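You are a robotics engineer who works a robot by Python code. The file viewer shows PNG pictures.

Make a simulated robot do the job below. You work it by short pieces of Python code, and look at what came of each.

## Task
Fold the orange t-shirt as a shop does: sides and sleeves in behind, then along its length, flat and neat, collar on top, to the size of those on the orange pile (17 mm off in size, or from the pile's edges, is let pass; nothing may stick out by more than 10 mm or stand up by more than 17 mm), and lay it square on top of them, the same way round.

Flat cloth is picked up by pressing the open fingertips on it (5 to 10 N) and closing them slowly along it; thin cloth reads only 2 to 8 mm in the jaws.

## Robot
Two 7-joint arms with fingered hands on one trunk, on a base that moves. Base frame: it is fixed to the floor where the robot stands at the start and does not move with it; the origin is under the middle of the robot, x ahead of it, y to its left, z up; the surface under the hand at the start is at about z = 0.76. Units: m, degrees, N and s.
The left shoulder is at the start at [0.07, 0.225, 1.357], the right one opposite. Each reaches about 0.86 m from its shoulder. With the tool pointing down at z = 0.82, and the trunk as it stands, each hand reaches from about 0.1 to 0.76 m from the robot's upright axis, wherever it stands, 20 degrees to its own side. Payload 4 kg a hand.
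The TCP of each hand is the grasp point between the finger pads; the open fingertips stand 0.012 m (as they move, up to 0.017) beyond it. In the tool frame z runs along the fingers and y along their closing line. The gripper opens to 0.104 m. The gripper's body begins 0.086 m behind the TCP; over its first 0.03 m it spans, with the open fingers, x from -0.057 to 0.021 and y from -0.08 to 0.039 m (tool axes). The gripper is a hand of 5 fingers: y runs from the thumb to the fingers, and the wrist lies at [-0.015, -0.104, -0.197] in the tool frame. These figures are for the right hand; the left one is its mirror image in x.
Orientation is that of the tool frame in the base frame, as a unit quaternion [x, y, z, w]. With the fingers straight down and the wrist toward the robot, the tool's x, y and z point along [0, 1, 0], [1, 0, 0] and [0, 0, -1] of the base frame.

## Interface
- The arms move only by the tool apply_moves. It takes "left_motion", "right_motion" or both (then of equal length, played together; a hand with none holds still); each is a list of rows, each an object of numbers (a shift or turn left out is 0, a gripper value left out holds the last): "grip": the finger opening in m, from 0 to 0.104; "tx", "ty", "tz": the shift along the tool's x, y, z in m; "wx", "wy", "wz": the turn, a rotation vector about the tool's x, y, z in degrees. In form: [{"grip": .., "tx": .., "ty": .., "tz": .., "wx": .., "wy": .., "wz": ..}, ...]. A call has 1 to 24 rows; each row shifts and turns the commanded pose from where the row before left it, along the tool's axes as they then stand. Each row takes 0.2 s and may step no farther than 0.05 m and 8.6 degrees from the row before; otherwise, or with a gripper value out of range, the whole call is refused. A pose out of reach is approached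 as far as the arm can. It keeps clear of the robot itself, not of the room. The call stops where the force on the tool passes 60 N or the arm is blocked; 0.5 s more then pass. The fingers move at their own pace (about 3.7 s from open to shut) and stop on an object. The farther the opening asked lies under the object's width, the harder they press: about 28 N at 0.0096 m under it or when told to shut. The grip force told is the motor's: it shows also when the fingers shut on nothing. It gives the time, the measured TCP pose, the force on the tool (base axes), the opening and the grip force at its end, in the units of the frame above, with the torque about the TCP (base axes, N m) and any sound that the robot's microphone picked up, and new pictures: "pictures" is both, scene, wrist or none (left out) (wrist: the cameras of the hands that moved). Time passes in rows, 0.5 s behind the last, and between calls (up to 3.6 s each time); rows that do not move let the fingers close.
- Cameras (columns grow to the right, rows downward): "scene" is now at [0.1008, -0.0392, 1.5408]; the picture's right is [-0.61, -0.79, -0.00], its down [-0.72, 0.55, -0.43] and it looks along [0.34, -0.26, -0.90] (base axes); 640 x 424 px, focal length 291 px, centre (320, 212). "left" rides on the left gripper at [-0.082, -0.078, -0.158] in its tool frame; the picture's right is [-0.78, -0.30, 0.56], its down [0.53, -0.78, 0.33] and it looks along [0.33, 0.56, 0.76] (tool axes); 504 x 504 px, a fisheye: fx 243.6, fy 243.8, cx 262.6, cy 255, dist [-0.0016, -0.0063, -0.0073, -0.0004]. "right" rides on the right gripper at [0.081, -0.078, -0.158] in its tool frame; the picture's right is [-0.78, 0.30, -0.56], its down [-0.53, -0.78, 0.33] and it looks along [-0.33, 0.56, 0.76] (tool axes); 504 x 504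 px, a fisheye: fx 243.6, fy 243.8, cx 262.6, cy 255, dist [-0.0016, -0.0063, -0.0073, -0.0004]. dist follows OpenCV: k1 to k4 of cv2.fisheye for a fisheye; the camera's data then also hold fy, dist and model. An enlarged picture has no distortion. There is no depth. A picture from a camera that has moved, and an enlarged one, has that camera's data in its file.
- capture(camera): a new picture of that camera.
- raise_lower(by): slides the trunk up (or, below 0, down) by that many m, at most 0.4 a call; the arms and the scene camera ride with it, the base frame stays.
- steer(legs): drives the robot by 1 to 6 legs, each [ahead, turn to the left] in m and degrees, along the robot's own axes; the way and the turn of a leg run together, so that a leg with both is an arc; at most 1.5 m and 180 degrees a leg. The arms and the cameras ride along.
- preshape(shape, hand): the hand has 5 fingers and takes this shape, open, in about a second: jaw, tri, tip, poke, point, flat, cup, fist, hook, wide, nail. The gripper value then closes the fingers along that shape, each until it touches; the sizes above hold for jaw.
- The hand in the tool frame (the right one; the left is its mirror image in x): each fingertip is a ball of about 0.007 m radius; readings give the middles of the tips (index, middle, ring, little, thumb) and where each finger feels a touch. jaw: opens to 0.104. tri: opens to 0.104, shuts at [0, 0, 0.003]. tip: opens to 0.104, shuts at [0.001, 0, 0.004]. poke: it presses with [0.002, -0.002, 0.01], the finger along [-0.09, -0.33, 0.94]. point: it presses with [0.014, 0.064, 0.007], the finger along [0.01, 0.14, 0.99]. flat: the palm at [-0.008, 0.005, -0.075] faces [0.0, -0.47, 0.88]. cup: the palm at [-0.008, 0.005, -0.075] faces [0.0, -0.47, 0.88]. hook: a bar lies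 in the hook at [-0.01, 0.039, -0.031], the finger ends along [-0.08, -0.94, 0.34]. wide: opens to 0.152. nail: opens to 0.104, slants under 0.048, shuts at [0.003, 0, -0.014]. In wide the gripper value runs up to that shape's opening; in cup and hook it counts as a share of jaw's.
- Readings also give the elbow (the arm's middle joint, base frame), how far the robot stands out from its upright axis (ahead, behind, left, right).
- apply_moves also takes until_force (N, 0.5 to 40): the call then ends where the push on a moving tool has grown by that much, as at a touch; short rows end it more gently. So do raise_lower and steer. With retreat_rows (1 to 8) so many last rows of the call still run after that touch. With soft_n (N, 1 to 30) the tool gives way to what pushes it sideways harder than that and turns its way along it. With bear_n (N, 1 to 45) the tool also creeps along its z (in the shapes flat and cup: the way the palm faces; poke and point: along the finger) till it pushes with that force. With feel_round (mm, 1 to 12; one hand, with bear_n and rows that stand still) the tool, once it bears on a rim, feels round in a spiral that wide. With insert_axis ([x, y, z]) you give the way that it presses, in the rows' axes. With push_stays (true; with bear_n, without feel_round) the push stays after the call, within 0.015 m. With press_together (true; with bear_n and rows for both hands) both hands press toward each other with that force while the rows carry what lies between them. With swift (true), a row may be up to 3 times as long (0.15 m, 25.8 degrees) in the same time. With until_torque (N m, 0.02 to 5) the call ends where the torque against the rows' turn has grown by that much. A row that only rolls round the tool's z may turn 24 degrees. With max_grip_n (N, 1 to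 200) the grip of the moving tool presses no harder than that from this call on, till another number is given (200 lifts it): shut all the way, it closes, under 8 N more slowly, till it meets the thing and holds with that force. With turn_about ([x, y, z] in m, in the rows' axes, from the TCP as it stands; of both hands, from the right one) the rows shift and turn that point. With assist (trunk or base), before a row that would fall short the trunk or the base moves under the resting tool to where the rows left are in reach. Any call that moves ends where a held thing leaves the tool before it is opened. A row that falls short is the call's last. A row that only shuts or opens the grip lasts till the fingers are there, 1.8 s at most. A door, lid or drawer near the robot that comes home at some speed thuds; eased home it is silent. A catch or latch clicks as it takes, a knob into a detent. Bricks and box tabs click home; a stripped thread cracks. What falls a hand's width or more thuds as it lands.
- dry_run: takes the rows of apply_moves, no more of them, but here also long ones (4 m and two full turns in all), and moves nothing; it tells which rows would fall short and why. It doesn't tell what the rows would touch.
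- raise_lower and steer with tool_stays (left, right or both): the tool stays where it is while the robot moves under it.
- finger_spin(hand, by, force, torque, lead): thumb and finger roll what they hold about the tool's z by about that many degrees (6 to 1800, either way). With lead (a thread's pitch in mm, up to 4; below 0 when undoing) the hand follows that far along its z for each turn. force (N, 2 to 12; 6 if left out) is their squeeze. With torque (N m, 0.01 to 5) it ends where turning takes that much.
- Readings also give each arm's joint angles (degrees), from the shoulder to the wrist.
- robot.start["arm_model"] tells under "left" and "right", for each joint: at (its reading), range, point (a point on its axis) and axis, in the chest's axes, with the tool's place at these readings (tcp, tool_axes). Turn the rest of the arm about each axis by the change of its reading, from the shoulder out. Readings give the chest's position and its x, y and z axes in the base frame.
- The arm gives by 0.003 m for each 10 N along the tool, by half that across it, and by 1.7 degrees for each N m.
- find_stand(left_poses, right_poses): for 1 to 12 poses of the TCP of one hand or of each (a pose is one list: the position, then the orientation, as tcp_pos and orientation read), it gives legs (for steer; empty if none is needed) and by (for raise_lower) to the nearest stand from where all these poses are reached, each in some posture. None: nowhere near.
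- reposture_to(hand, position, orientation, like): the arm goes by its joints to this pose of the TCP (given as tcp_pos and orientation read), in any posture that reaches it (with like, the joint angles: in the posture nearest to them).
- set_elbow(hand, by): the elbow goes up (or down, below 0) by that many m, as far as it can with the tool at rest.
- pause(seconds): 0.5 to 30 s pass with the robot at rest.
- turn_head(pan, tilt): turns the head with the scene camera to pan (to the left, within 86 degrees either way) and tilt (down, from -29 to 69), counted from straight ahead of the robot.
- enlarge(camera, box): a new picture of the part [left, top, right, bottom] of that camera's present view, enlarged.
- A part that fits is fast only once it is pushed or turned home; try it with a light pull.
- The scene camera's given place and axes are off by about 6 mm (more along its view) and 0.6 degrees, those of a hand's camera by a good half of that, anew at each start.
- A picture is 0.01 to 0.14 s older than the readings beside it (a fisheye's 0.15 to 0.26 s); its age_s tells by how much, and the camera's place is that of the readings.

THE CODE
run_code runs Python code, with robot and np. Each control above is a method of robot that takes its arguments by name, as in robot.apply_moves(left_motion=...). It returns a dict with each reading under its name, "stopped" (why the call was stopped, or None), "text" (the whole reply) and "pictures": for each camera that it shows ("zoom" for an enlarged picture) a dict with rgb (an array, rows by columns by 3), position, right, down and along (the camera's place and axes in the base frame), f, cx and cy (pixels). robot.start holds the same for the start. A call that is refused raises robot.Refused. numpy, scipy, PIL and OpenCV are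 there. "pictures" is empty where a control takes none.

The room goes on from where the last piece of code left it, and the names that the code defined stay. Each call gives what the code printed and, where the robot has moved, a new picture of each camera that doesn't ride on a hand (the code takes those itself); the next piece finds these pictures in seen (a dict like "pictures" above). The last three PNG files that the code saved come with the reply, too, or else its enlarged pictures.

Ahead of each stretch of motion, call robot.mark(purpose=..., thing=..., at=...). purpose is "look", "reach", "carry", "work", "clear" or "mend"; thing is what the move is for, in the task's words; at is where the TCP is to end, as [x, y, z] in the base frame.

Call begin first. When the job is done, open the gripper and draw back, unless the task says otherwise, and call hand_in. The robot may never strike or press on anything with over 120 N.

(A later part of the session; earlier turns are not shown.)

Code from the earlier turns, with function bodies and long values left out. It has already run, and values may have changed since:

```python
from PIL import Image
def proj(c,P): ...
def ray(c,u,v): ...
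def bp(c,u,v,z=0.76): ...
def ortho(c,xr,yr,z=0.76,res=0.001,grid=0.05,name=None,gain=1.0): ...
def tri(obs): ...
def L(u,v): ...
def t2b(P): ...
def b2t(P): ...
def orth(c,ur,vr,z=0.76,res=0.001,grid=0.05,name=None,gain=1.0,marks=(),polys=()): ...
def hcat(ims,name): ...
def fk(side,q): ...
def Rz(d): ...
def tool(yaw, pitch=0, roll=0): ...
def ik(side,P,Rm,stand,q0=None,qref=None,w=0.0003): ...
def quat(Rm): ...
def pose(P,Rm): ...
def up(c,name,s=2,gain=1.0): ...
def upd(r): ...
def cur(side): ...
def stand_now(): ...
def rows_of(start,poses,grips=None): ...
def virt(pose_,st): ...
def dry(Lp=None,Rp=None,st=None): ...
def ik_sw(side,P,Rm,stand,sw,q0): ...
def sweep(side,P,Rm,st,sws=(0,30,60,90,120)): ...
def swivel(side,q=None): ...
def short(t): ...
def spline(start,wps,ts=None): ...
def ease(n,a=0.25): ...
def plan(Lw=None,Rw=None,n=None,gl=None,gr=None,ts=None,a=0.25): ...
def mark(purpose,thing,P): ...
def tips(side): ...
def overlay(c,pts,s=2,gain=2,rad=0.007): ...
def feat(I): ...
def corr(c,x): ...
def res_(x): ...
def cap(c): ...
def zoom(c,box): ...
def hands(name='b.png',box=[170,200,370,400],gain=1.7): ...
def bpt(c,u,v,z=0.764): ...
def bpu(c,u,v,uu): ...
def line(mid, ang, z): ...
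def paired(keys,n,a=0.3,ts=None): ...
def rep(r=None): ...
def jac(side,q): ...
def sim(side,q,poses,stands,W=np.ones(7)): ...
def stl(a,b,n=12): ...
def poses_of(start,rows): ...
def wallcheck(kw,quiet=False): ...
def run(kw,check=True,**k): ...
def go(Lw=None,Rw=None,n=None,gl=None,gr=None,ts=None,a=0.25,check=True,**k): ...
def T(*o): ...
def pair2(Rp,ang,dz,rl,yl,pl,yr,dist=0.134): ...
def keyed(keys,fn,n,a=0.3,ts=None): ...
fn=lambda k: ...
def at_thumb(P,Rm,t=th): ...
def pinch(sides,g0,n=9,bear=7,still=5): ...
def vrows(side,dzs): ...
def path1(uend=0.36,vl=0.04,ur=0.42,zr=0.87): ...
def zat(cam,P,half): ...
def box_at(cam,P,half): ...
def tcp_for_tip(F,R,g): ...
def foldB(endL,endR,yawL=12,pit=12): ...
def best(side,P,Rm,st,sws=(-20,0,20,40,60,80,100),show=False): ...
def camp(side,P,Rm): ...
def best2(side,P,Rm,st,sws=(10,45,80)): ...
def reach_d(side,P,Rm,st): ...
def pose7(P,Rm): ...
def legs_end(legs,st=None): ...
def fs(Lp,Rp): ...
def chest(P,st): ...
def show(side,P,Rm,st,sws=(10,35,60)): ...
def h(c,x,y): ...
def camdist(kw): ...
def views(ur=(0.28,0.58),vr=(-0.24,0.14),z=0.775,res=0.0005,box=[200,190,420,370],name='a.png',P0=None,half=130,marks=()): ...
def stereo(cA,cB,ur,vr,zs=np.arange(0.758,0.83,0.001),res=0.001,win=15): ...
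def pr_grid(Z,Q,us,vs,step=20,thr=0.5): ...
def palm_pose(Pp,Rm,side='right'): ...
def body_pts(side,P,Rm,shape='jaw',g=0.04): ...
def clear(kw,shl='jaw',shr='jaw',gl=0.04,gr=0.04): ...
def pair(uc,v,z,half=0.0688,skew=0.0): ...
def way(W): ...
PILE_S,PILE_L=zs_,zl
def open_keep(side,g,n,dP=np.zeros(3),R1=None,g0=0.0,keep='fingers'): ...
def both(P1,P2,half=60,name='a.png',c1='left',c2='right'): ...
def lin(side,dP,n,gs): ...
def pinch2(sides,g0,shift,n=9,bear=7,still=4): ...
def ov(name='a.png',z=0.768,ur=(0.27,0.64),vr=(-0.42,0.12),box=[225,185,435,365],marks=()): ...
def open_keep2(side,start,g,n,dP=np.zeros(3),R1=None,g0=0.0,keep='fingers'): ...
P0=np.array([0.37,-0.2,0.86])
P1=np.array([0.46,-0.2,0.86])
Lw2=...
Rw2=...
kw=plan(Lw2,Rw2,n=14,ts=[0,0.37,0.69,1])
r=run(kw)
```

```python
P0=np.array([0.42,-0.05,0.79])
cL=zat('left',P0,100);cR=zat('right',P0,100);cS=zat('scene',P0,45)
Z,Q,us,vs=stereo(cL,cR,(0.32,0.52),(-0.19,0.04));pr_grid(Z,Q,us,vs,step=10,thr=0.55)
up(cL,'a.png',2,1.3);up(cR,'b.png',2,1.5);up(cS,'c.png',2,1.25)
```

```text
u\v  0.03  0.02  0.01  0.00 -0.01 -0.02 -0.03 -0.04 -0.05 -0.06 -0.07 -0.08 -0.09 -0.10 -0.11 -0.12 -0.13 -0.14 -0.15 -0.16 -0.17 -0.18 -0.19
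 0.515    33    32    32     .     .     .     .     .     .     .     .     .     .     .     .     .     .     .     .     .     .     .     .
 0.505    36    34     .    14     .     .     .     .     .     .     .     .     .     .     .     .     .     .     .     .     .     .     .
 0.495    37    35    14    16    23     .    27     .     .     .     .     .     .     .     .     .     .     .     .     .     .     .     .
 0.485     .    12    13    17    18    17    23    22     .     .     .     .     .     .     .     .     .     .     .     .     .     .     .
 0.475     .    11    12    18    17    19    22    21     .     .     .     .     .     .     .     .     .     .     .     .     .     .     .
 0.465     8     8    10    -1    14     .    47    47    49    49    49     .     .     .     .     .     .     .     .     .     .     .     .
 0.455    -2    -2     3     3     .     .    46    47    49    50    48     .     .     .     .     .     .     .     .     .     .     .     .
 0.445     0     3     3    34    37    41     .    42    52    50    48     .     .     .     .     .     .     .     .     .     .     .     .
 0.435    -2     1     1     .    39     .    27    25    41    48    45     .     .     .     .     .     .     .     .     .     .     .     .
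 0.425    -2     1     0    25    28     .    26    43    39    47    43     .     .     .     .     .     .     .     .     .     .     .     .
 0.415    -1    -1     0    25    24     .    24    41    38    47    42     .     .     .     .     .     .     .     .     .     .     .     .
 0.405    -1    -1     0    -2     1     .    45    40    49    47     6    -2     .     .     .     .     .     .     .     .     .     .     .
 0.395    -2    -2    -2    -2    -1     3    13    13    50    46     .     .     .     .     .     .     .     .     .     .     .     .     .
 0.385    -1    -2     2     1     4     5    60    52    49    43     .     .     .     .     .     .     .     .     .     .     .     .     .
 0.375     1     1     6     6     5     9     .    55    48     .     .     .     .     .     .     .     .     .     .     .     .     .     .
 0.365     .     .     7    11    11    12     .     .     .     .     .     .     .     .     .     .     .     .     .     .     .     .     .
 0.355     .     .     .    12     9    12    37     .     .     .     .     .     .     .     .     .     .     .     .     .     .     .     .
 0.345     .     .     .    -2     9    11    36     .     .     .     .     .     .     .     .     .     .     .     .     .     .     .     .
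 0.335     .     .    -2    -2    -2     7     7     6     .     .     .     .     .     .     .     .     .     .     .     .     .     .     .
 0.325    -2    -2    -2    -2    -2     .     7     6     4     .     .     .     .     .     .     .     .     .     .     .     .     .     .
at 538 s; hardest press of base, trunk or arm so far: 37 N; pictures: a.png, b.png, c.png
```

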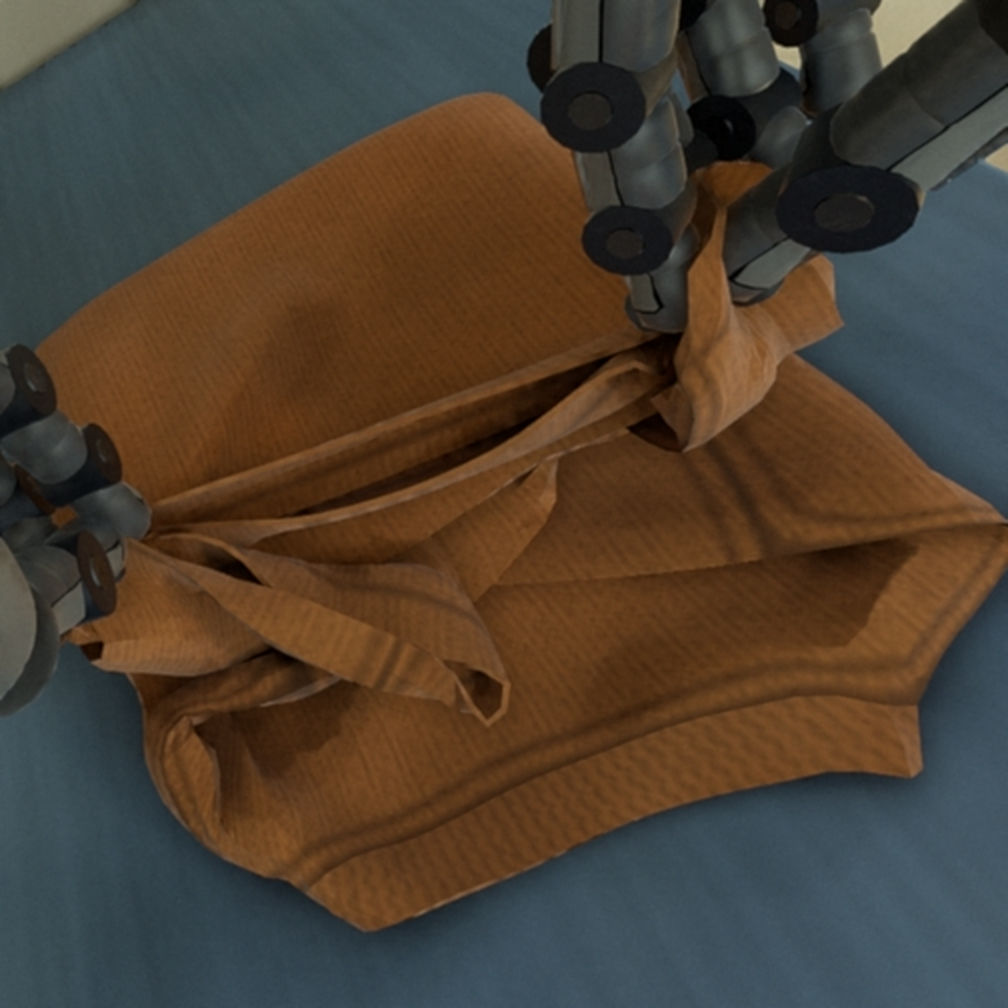

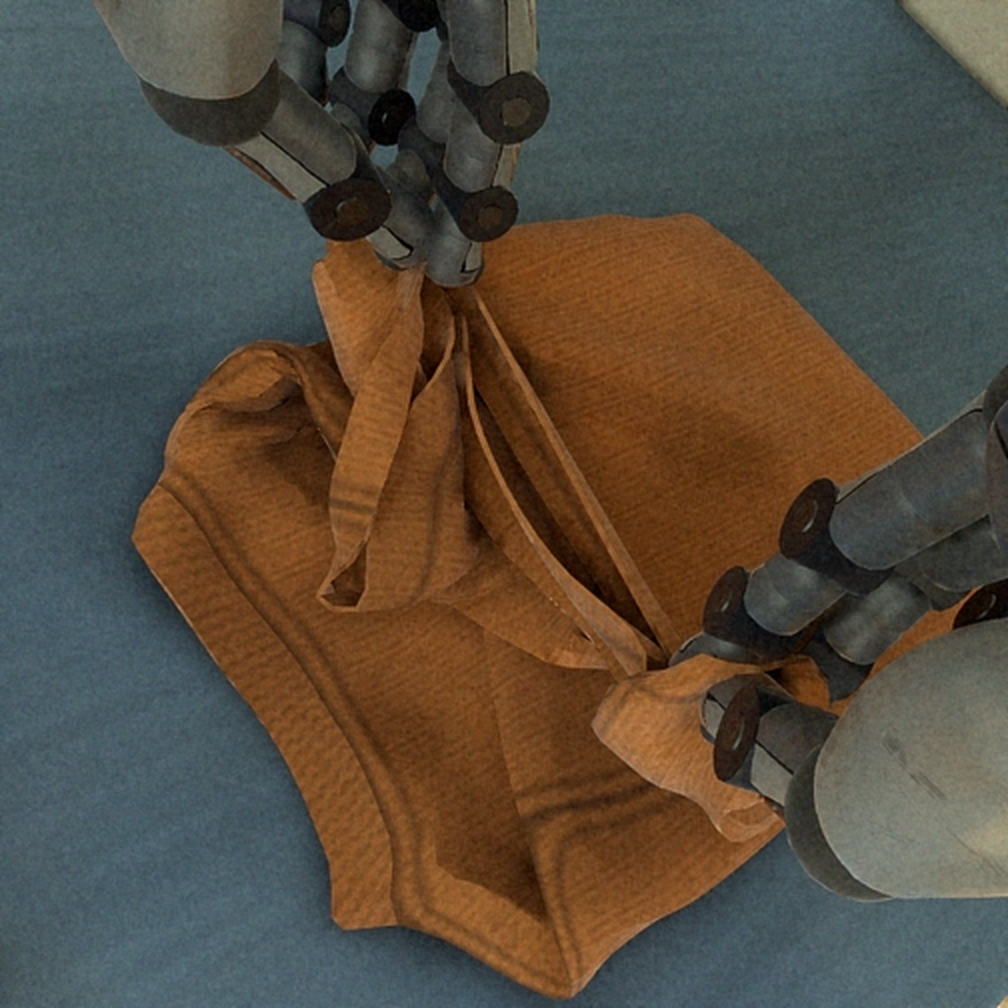

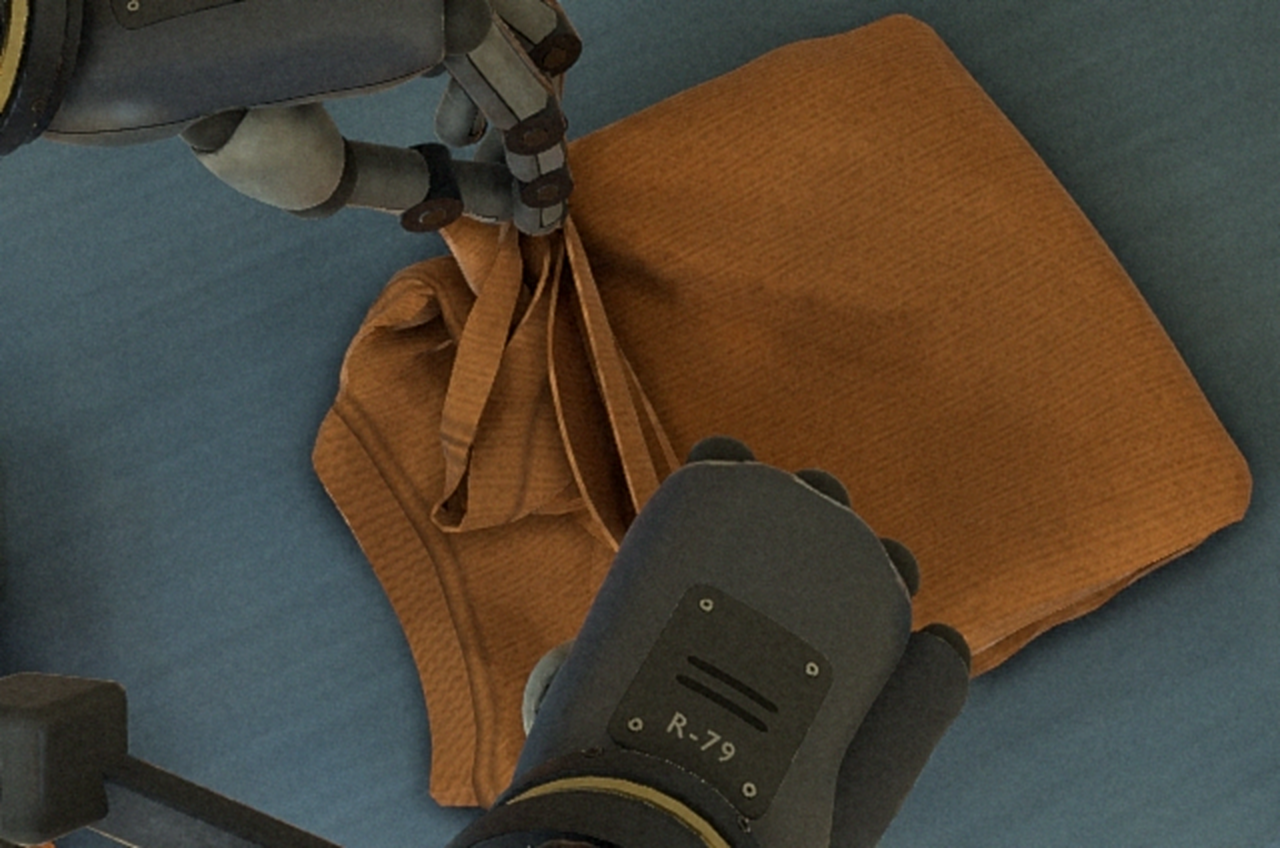

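```python
Lw=[(np.array([0.484,-0.021,0.797]),tool(-88,18,-8))];Rw=[(np.array([0.349,-0.017,0.793]),tool(-56,10,14))]
r=go(Lw,Rw,n=5)
cs=views(ur=(0.28,0.56),vr=(-0.26,0.08),box=[210,200,420,380],z=0.78)
P0=np.array([0.42,-0.02,0.79]);both(P0,P0,half=105,name='c.png')
```

```text
pred elbow min v -0.171 z 0.935, wrist min v 0.044 [ -0.   1. -64. 100. -49. -94. 101.]
t 539.3 stopped: None stand [ -0.001   0.064 -17.285   1.266]
  l [ 0.4839 -0.0216  0.7972] yaw -87.7 tilt 19.9 w 0.0017 gf 12.5 F [1.4 3.1 1.4] elb [0.349 0.378 1.046] q [ 36.  36. -64.  80. 105. -39. -62.]
  r [ 0.3501 -0.0176  0.793 ] yaw -56.2 tilt 17.4 w 0.0011 gf 12.7 F [-0.5 -1.8  1.6] elb [ 0.011 -0.166  0.935] q [  0.   2. -64.  99. -48. -94. 101.]
  !! hardest press of base, trunk or arm so far: 37 N
at 539 s; hardest press of base, trunk or arm so far: 37 N; pictures: scene, b.png, a.png, c.png
```

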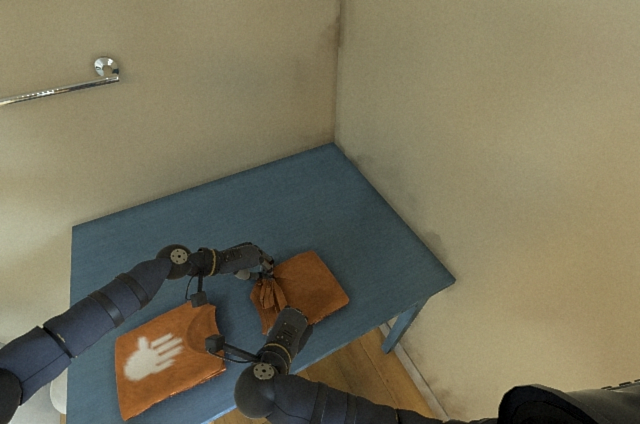

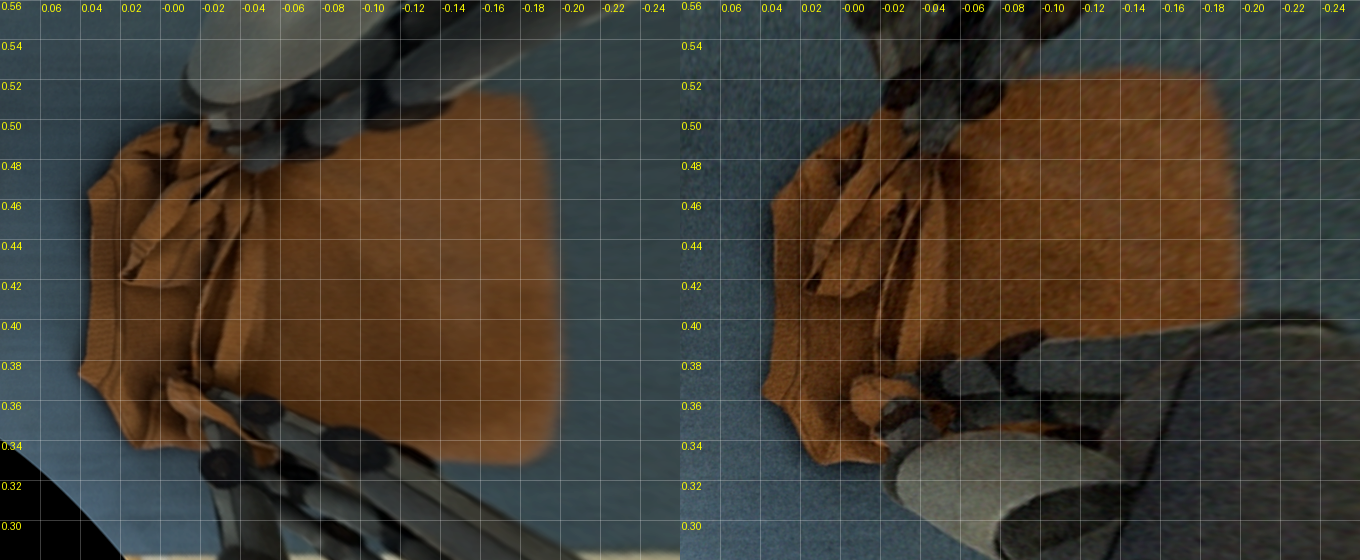

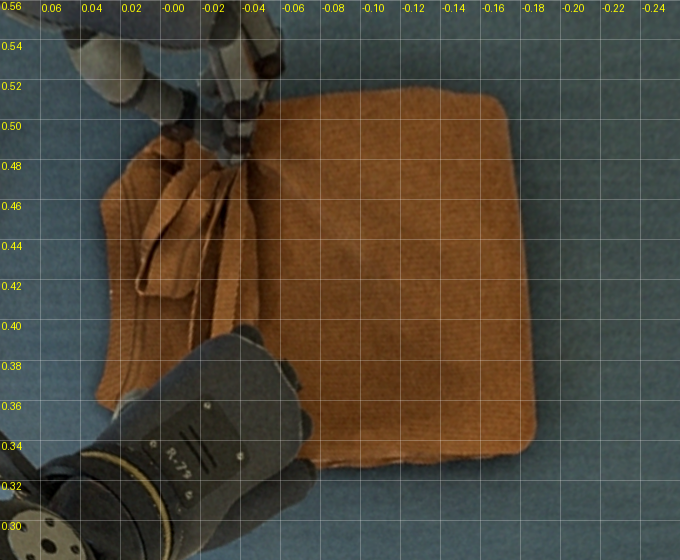

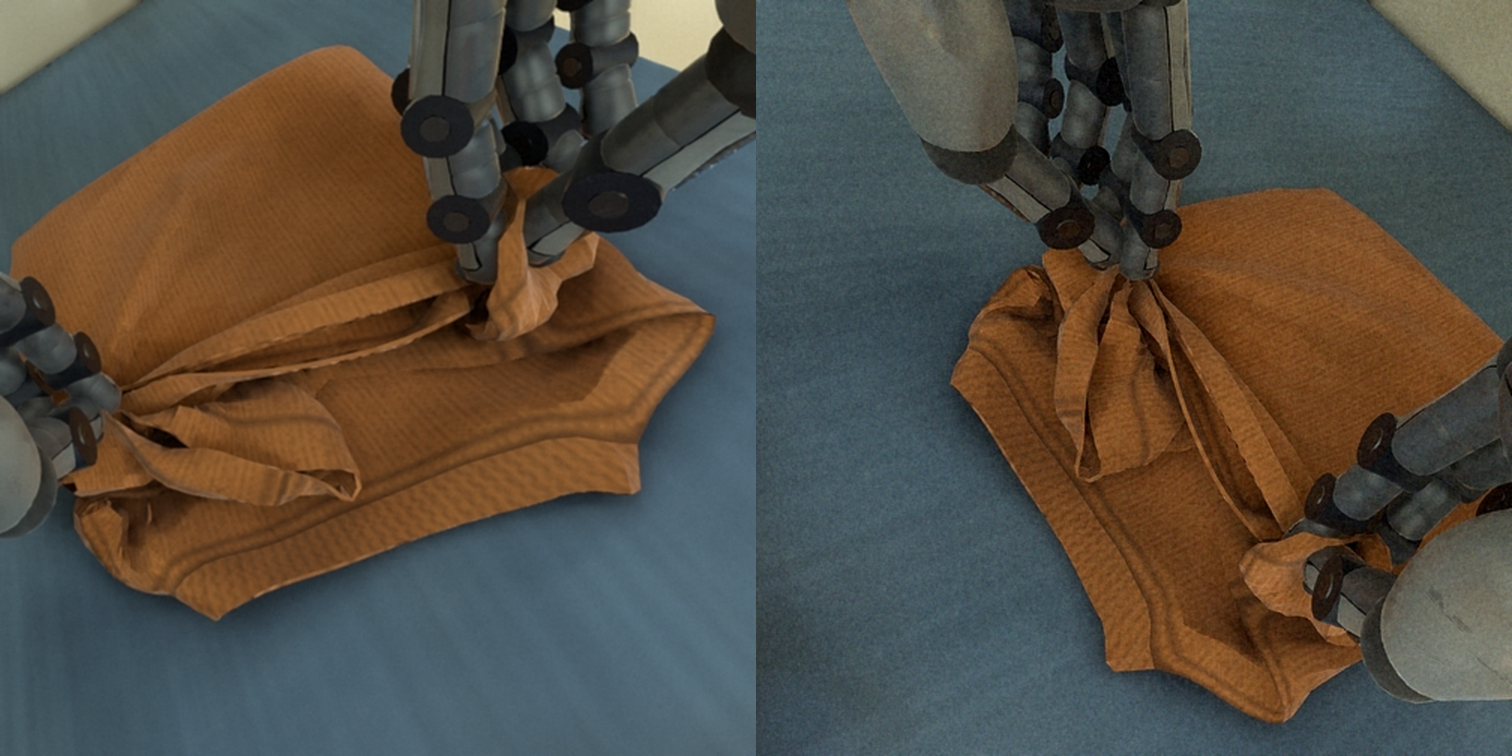

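```python
mark('clear','orange t-shirt, hem corners',cur('right')[0]+np.array([0,0.04,0.05]))
lp,lg=open_keep2('left',cur('left'),0.038,8,R1=tool(-88,0,-6),dP=[0,0.002,0.001])
rp,rg=open_keep2('right',cur('right'),0.040,8,R1=tool(-58,-2,10),dP=[0,0.002,0.001])
kw=dict(left_motion=rows_of(cur('left'),lp,lg),right_motion=rows_of(cur('right'),rp,rg))
print(clear(kw));r=run(kw)
print(np.round(tips('left'),3));print(np.round(tips('right'),3))
cs=views(ur=(0.28,0.56),vr=(-0.26,0.08),box=[210,200,420,380],z=0.78)
P0=np.array([0.42,-0.02,0.79]);both(P0,P0,half=105,name='c.png')
```

```text
[0.048 0.044 0.04  0.036 0.033 0.029 0.025 0.022]
  pred elbow min v -0.163 z 0.936, wrist min v 0.058 [ -0.  -3. -59. 102. -38. -98.  95.]
t 541.3 stopped: None stand [ -0.      0.064 -17.285   1.266]
  l [ 0.4832 -0.0013  0.8006] yaw -88.1 tilt 5.8 w 0.0378 gf 0.2 F [1.2 0.6 1. ] elb [0.385 0.372 1.085] q [ 48.  37. -77.  87.  82. -44. -32.]
  r [0.3403 0.0009 0.7962] yaw -57.8 tilt 10.4 w 0.0392 gf 0.0 F [-0.4 -1.2  1.1] elb [ 0.027 -0.156  0.936] q [   2.   -1.  -61.  102.  -35. -100.   98.]
  !! hardest press of base, trunk or arm so far: 37 N
[[ 0.477 -0.028  0.797]
 [ 0.495 -0.027  0.795]
 [ 0.511 -0.027  0.798]
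 [ 0.529 -0.028  0.808]
 [ 0.482  0.026  0.798]]
[[ 0.36  -0.019  0.792]
 [ 0.346 -0.027  0.789]
 [ 0.332 -0.036  0.79 ]
 [ 0.319 -0.049  0.799]
 [ 0.326  0.025  0.795]]
at 541 s; hardest press of base, trunk or arm so far: 37 N; pictures: scene, b.png, a.png, c.png
```

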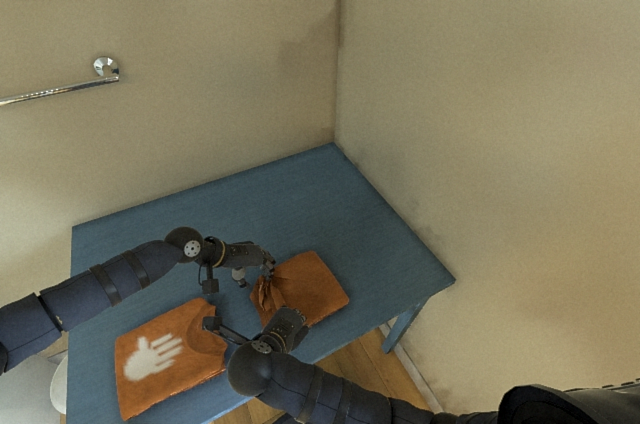

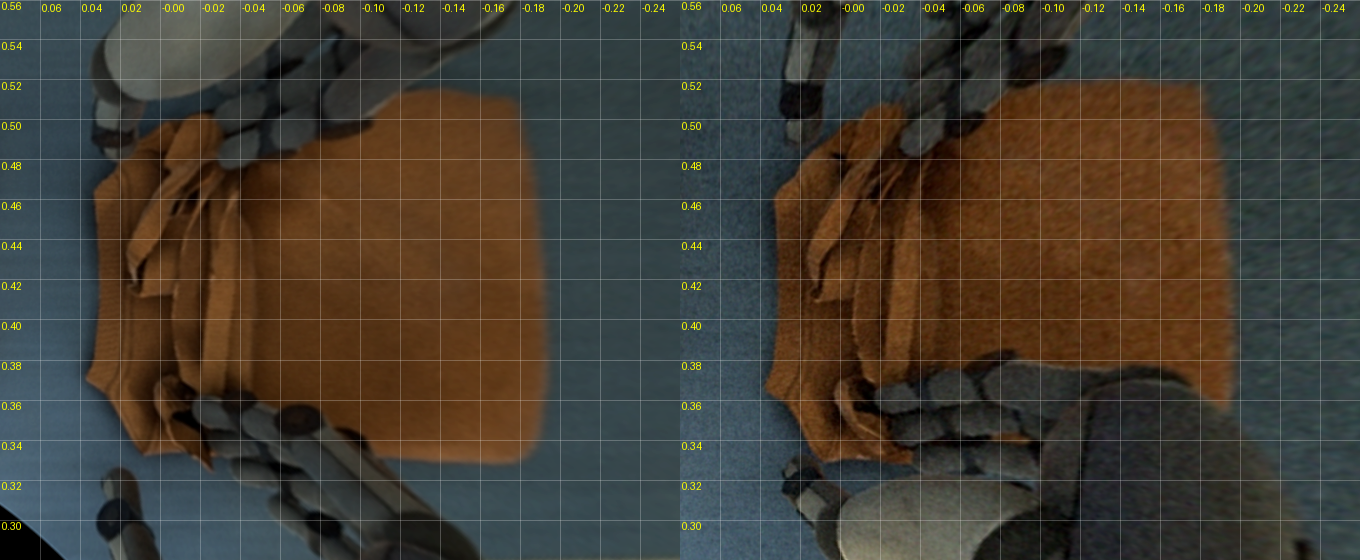

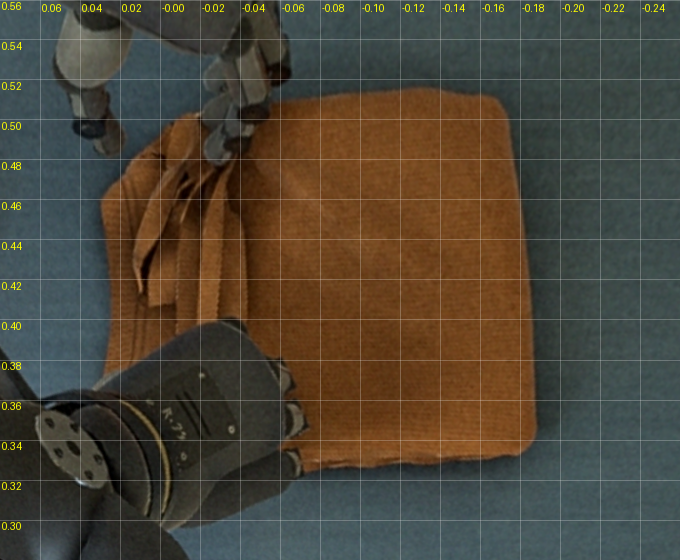

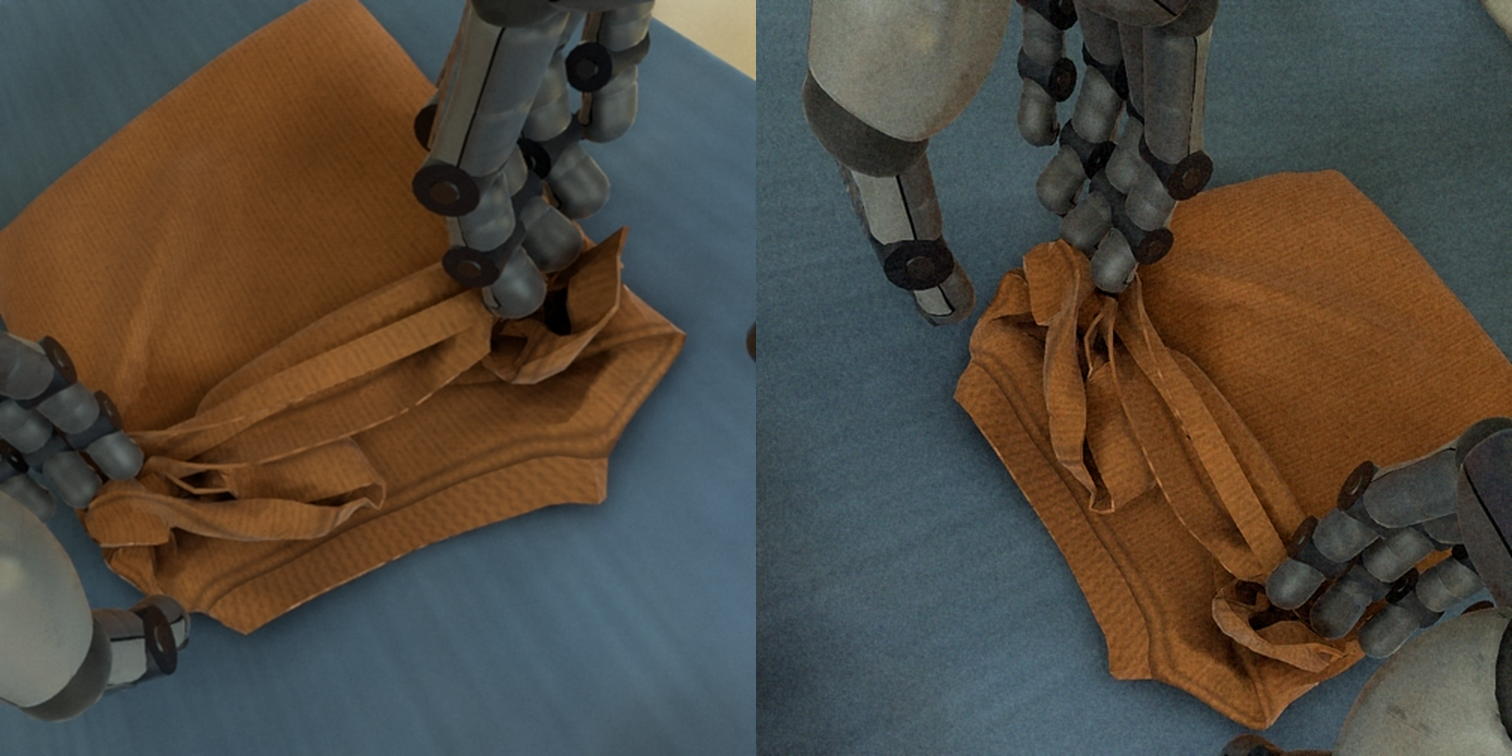

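```python
PL,RL=cur('left');PR,RR=cur('right')
Lw=[(PL+np.array([0.001,0.016,-0.003]),RL),(PL+np.array([0.002,0.034,-0.002]),RL),(PL+np.array([0.004,0.05,0.06]),tool(-88,4,-6))]
Rw=[(PR+np.array([0,0.016,-0.002]),RR),(PR+np.array([0,0.032,-0.001]),RR),(PR+np.array([-0.004,0.034,0.055]),tool(-48,0,10))]
kw=plan(Lw,Rw,n=10,ts=[0,0.3,0.56,1]);print(clear(kw),robot.dry_run(**kw)['text'][:200])
r=run(kw)
cs=views(ur=(0.28,0.56),vr=(-0.26,0.08),box=[210,200,420,380],z=0.78)
P0=np.array([0.42,-0.02,0.79]);both(P0,P0,half=90,name='c.png')
```

```text
[0.022 0.022 0.022 0.023 0.023 0.024 0.029 0.039 0.046 0.049] every row is in reach
left fingertips at the last pose, as now bent (base frame): [[0.461, -0.143, 0.86], [0.477, -0.148, 0.858], [0.492, -0.154, 0.86], [0.508, -0.16, 0.87], [0.483, -0.094, 0.856]]
r
  pred elbow min v -0.155 z 0.937, wrist min v 0.057 [   5.   -3.  -67.  108.  -36. -106.   88.]
t 543.8 stopped: None stand [ -0.001   0.064 -17.285   1.266]
  l [0.4875 0.0491 0.8611] yaw -88.0 tilt 7.2 w 0.0378 gf 0.0 F [0.1 1.  1.3] elb [0.371 0.432 1.117] q [ 48.  49. -72.  97.  90. -46. -36.]
  r [0.336  0.0352 0.8514] yaw -48.0 tilt 9.9 w 0.0395 gf 0.0 F [-0.5 -0.8 -1.5] elb [ 0.076 -0.171  0.945] q [  12.   -1.  -72.  108.  -29. -110.   96.]
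  !! hardest press of base, trunk or arm so far: 37 N
at 544 s; hardest press of base, trunk or arm so far: 37 N; pictures: scene, b.png, a.png, c.png
```

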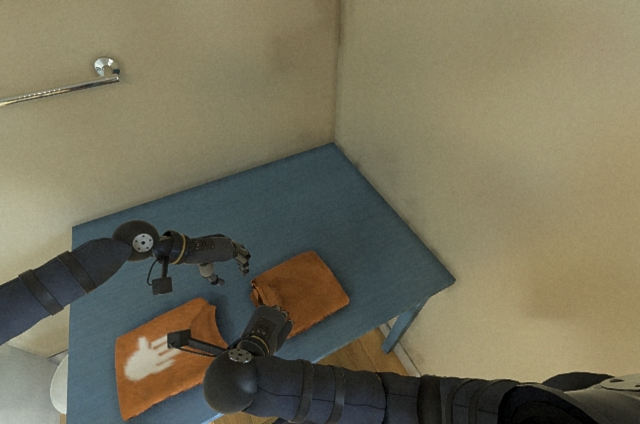

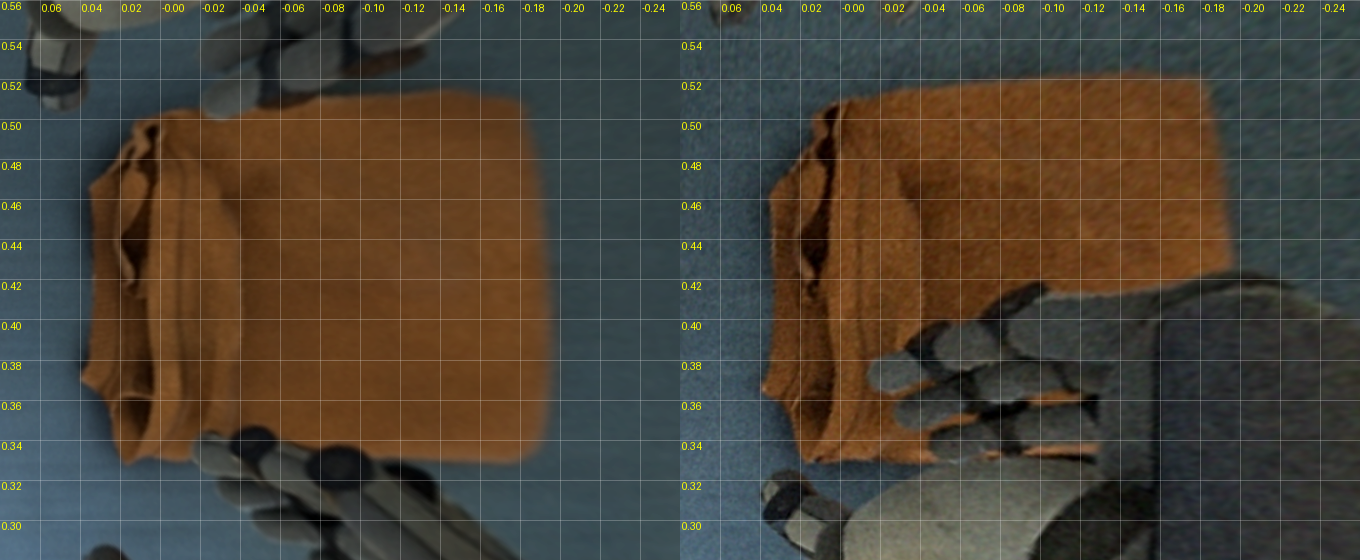

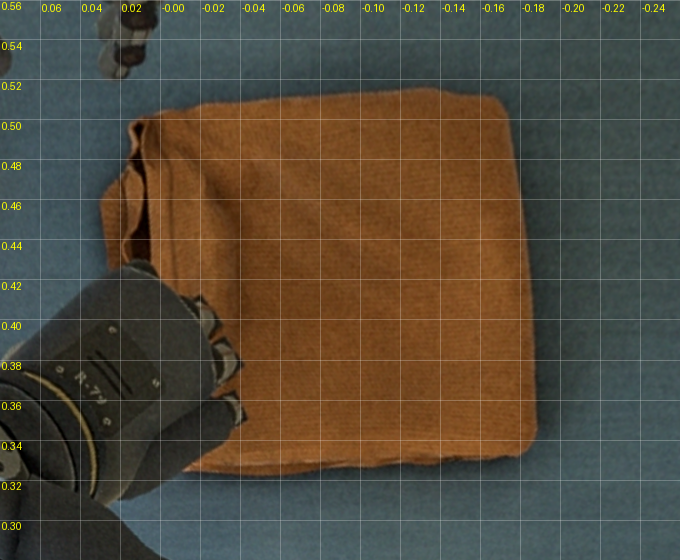

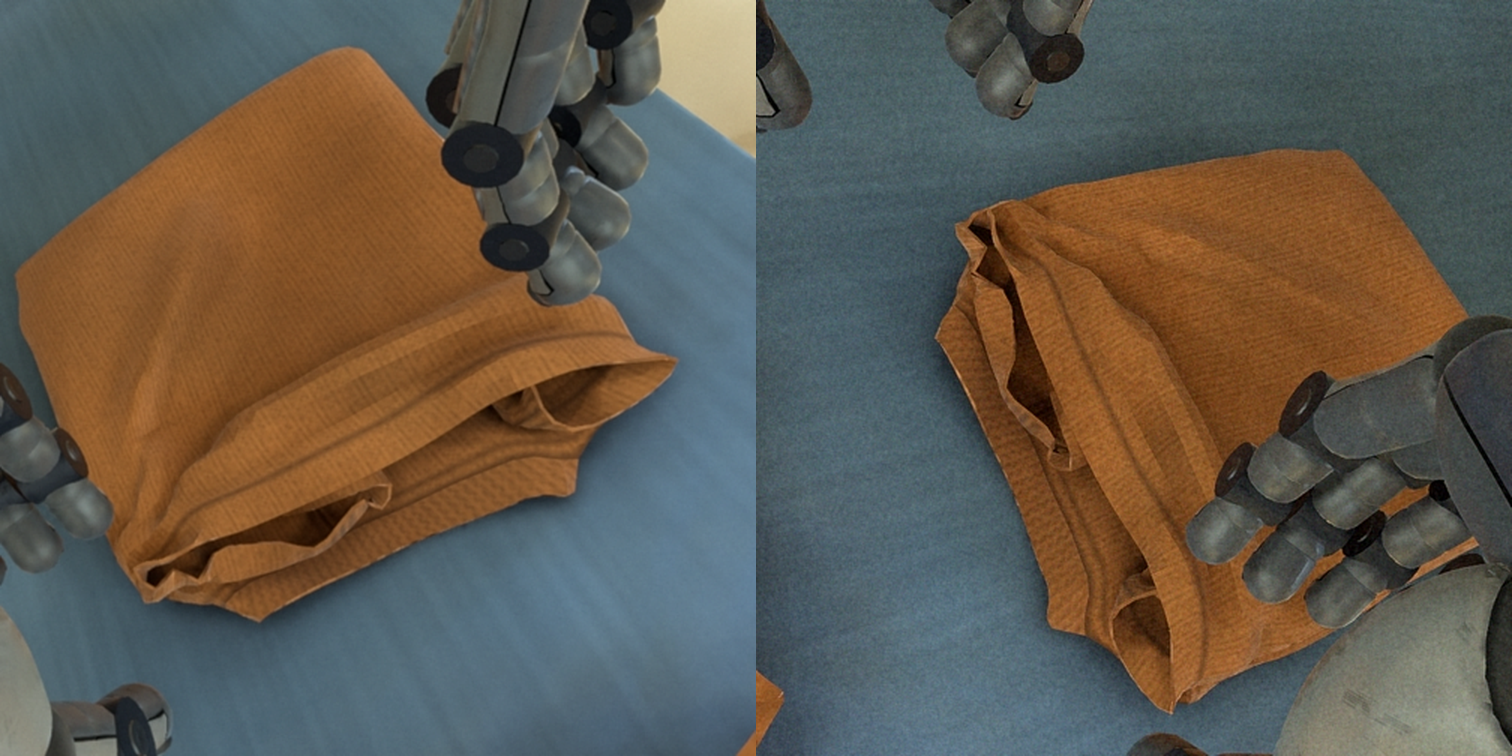

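```python
print(type(PILE_S),type(PILE_L))
cs=[PILE_S,PILE_L]
Is=[orth(c,(0.30,0.53),(0.08,0.36),z=0.80,res=0.0004,grid=0.02,gain=1.25) for c in cs]
J=Image.new('RGB',(Is[0].width*2,Is[0].height));[J.paste(x,(i*Is[0].width,0)) for i,x in enumerate(Is)];J.save('a.png')
up(PILE_L,'b.png',2,1.25)
P0=np.array([0.41,0.13,0.79]);both(P0,P0,half=90,name='c.png')
```

```text
<class 'dict'> <class 'dict'>
at 544 s; hardest press of base, trunk or arm so far: 37 N; pictures: a.png, b.png, c.png
```

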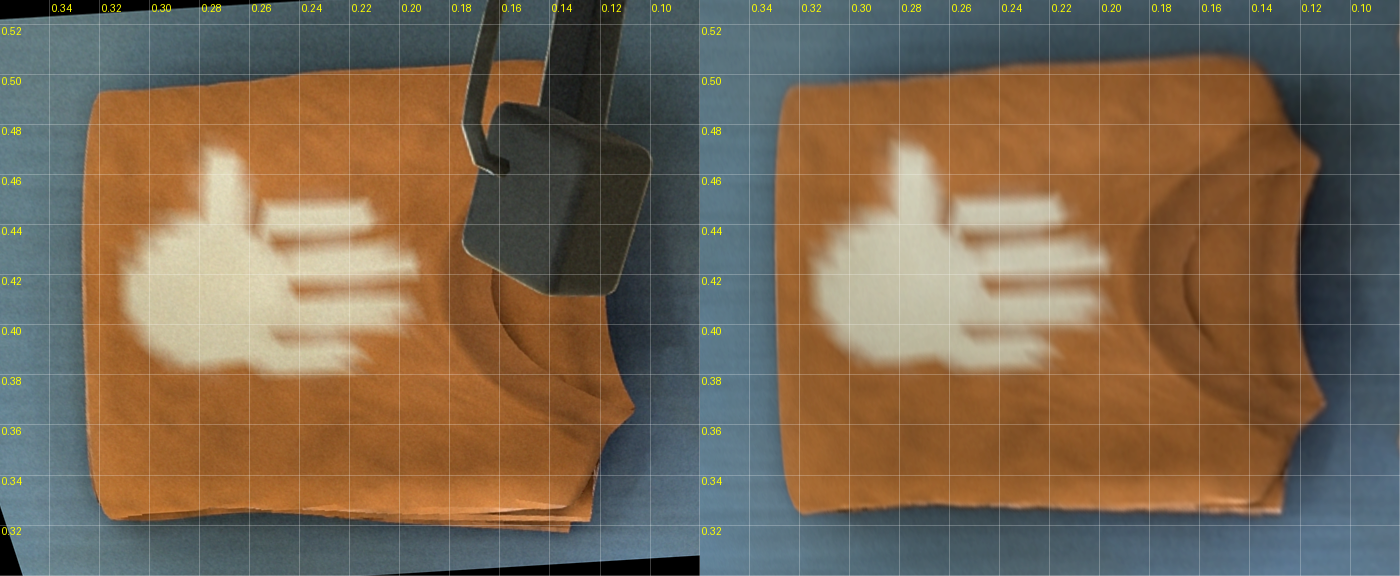

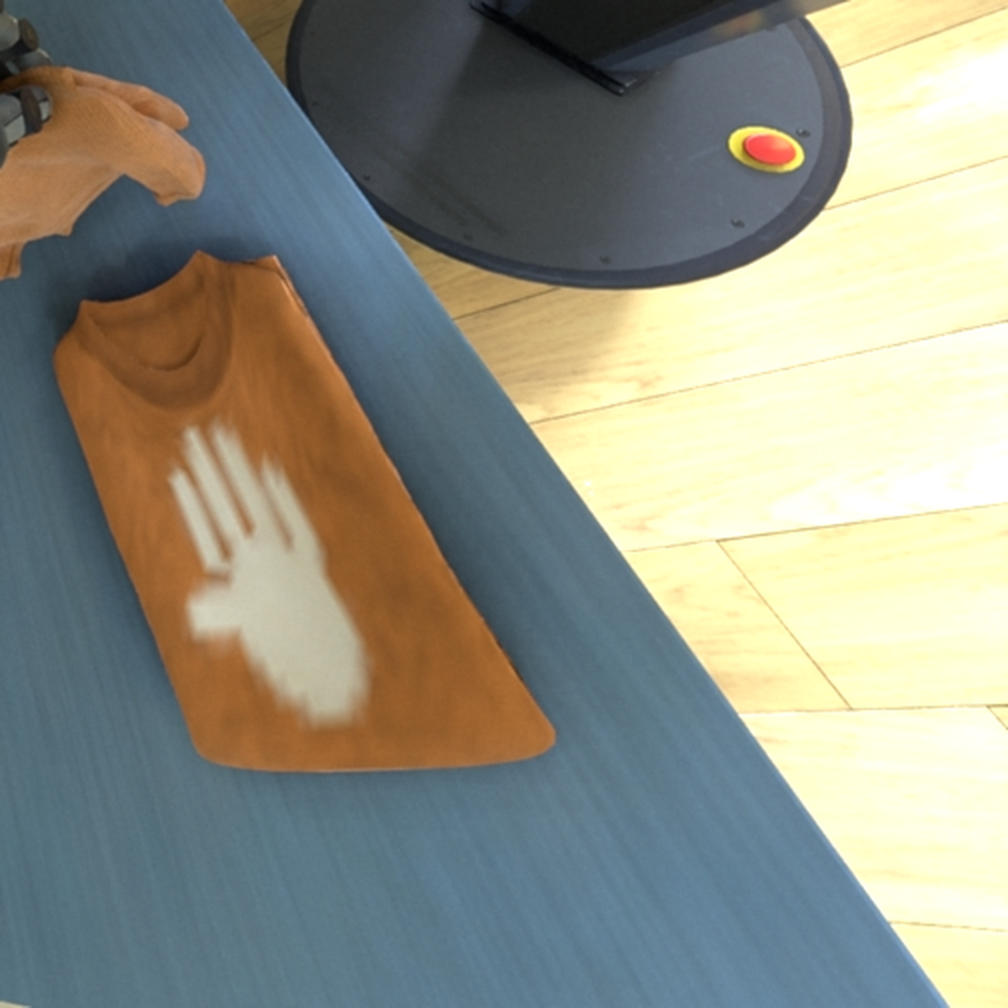

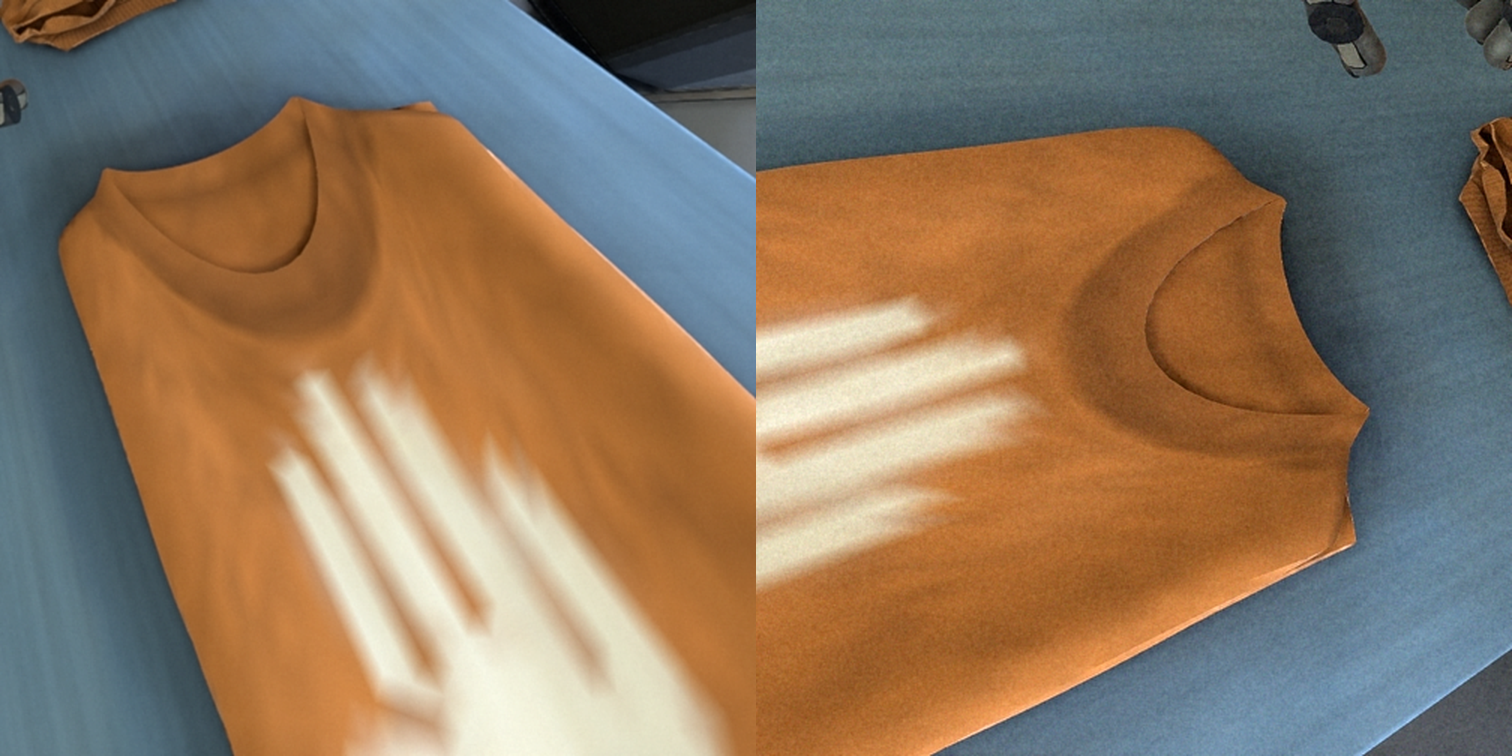

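```python
P0=np.array([0.42,-0.03,0.785])
cL=zat('left',P0,85);cR=zat('right',P0,85);cS=zat('scene',P0,45)
Z,Q,us,vs=stereo(cL,cR,(0.31,0.52),(-0.11,0.05));pr_grid(Z,Q,us,vs,step=8,thr=0.55)
both(np.array([0.49,0.0,0.78]),np.array([0.49,0.0,0.78]),half=32,name='a.png')
both(np.array([0.34,0.01,0.78]),np.array([0.34,0.01,0.78]),half=36,name='b.png')
up(cS,'c.png',2,1.25)
```

```text
u\v  0.05  0.04  0.03  0.02  0.01  0.01 -0.00 -0.01 -0.02 -0.03 -0.03 -0.04 -0.05 -0.06 -0.07 -0.07 -0.08 -0.09 -0.10 -0.11
 0.516     .     .     .    38    42    37    36    67    67     .     .     .     .     .     .     .     .     .     .     .
 0.508     .     .     .     .    34    34    33    30    27    25     .    44    42    40    38    38    39     .     .     .
 0.500     .     .     .    34    34    34    34     .     .     .    45    44    43    40    39    39    40    40    39     .
 0.492     .     .    12    35    34    33    33     .     .     .    45    45    43    41    39    41    42    42    42     .
 0.484     7    15    13    12    34    32    36    38    39    39    46    45    44    42    42     .     .     .     .     .
 0.476     6    11    13    14    30    28    39    38    37    39    37    45    44    44    43     .     .     .     .     .
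 0.468     4    12    12    13    30    26    21    15     8    36    29    46    45    47     .     .     .     .     .     .
 0.460    17    14    10    11    19    20    20    16     9    38    32     .    49    48    46    48     .     .     .     .
 0.452    17     6     6    17    18    17    15     9     2    -2    34    29     .    49    50    48    46     .     .     .
 0.444    23     4    -1    18    18    16    10     6    -1    42    36    30     .     0     .    50    47    44     .     .
 0.436    21     2     2    21    19    15    10     5    -2    -2    17    20    -2     0     .    51    47    45     .     .
 0.428    32     5    24    23    21    17    13     5    -2    -2    19     .     .     .     .     .     .     .     .     .
 0.420    27     3    -2    -2    17    14    13     7     0    -2    17     6     .     .     .     .     .     .     .     .
 0.412    35     3    -2    -2     .    11    13     7     0    -2    15     3    -2     .     .     .     .     .     .     .
 0.404     2     1    -2    -2     .    12    12     4    32    24    12     1     .     .     .     .     .     .     .     .
 0.396     2     1    -2    -2    48    33    20     .    30    21     .     .     .     .     .     .     .     .     .     .
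 0.388     2    -1    -2    65    44    37    27     .     .     .     .     .     .     .     .     .     .     .     .    54
 0.380     2    -1    -1    -2    58    42    34    12     .     .     .     .     .     .     .     .     .     .     .     .
 0.372     2     0     0     3     .    12    31    16    -1    -1     .     .     .     .     .     .     .     .     .     .
 0.364     7     7     7     6    20    21    19    16    -2    -1     .     .     .     .     .     .     .     .     .     .
 0.356    10     8     8    15    20    20    19    19    13     .    65    63    63     .     .     .     .     .     .     .
 0.348    12    15    17    21    21    20    19    18     .     .    65    63    62     .     .     .     .     .     .     .
 0.340    13    17    21    23    21    20    20    18     .     .     .     .     .     .     .     .     .     .     .     .
 0.332    15    19    23    28    32     .     .    19     .     .     .     .     .     .     .     .     .    19     .    31
 0.324    17    22    26    30    35    39    42     .    64    34     .     .     .     .     .     .     .     .    33    32
 0.316    19    24    28    33    38    42    44    45    64     .     .     .     .     .     .     .     .     .     .     .
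at 544 s; hardest press of base, trunk or arm so far: 37 N; pictures: a.png, b.png, c.png
```

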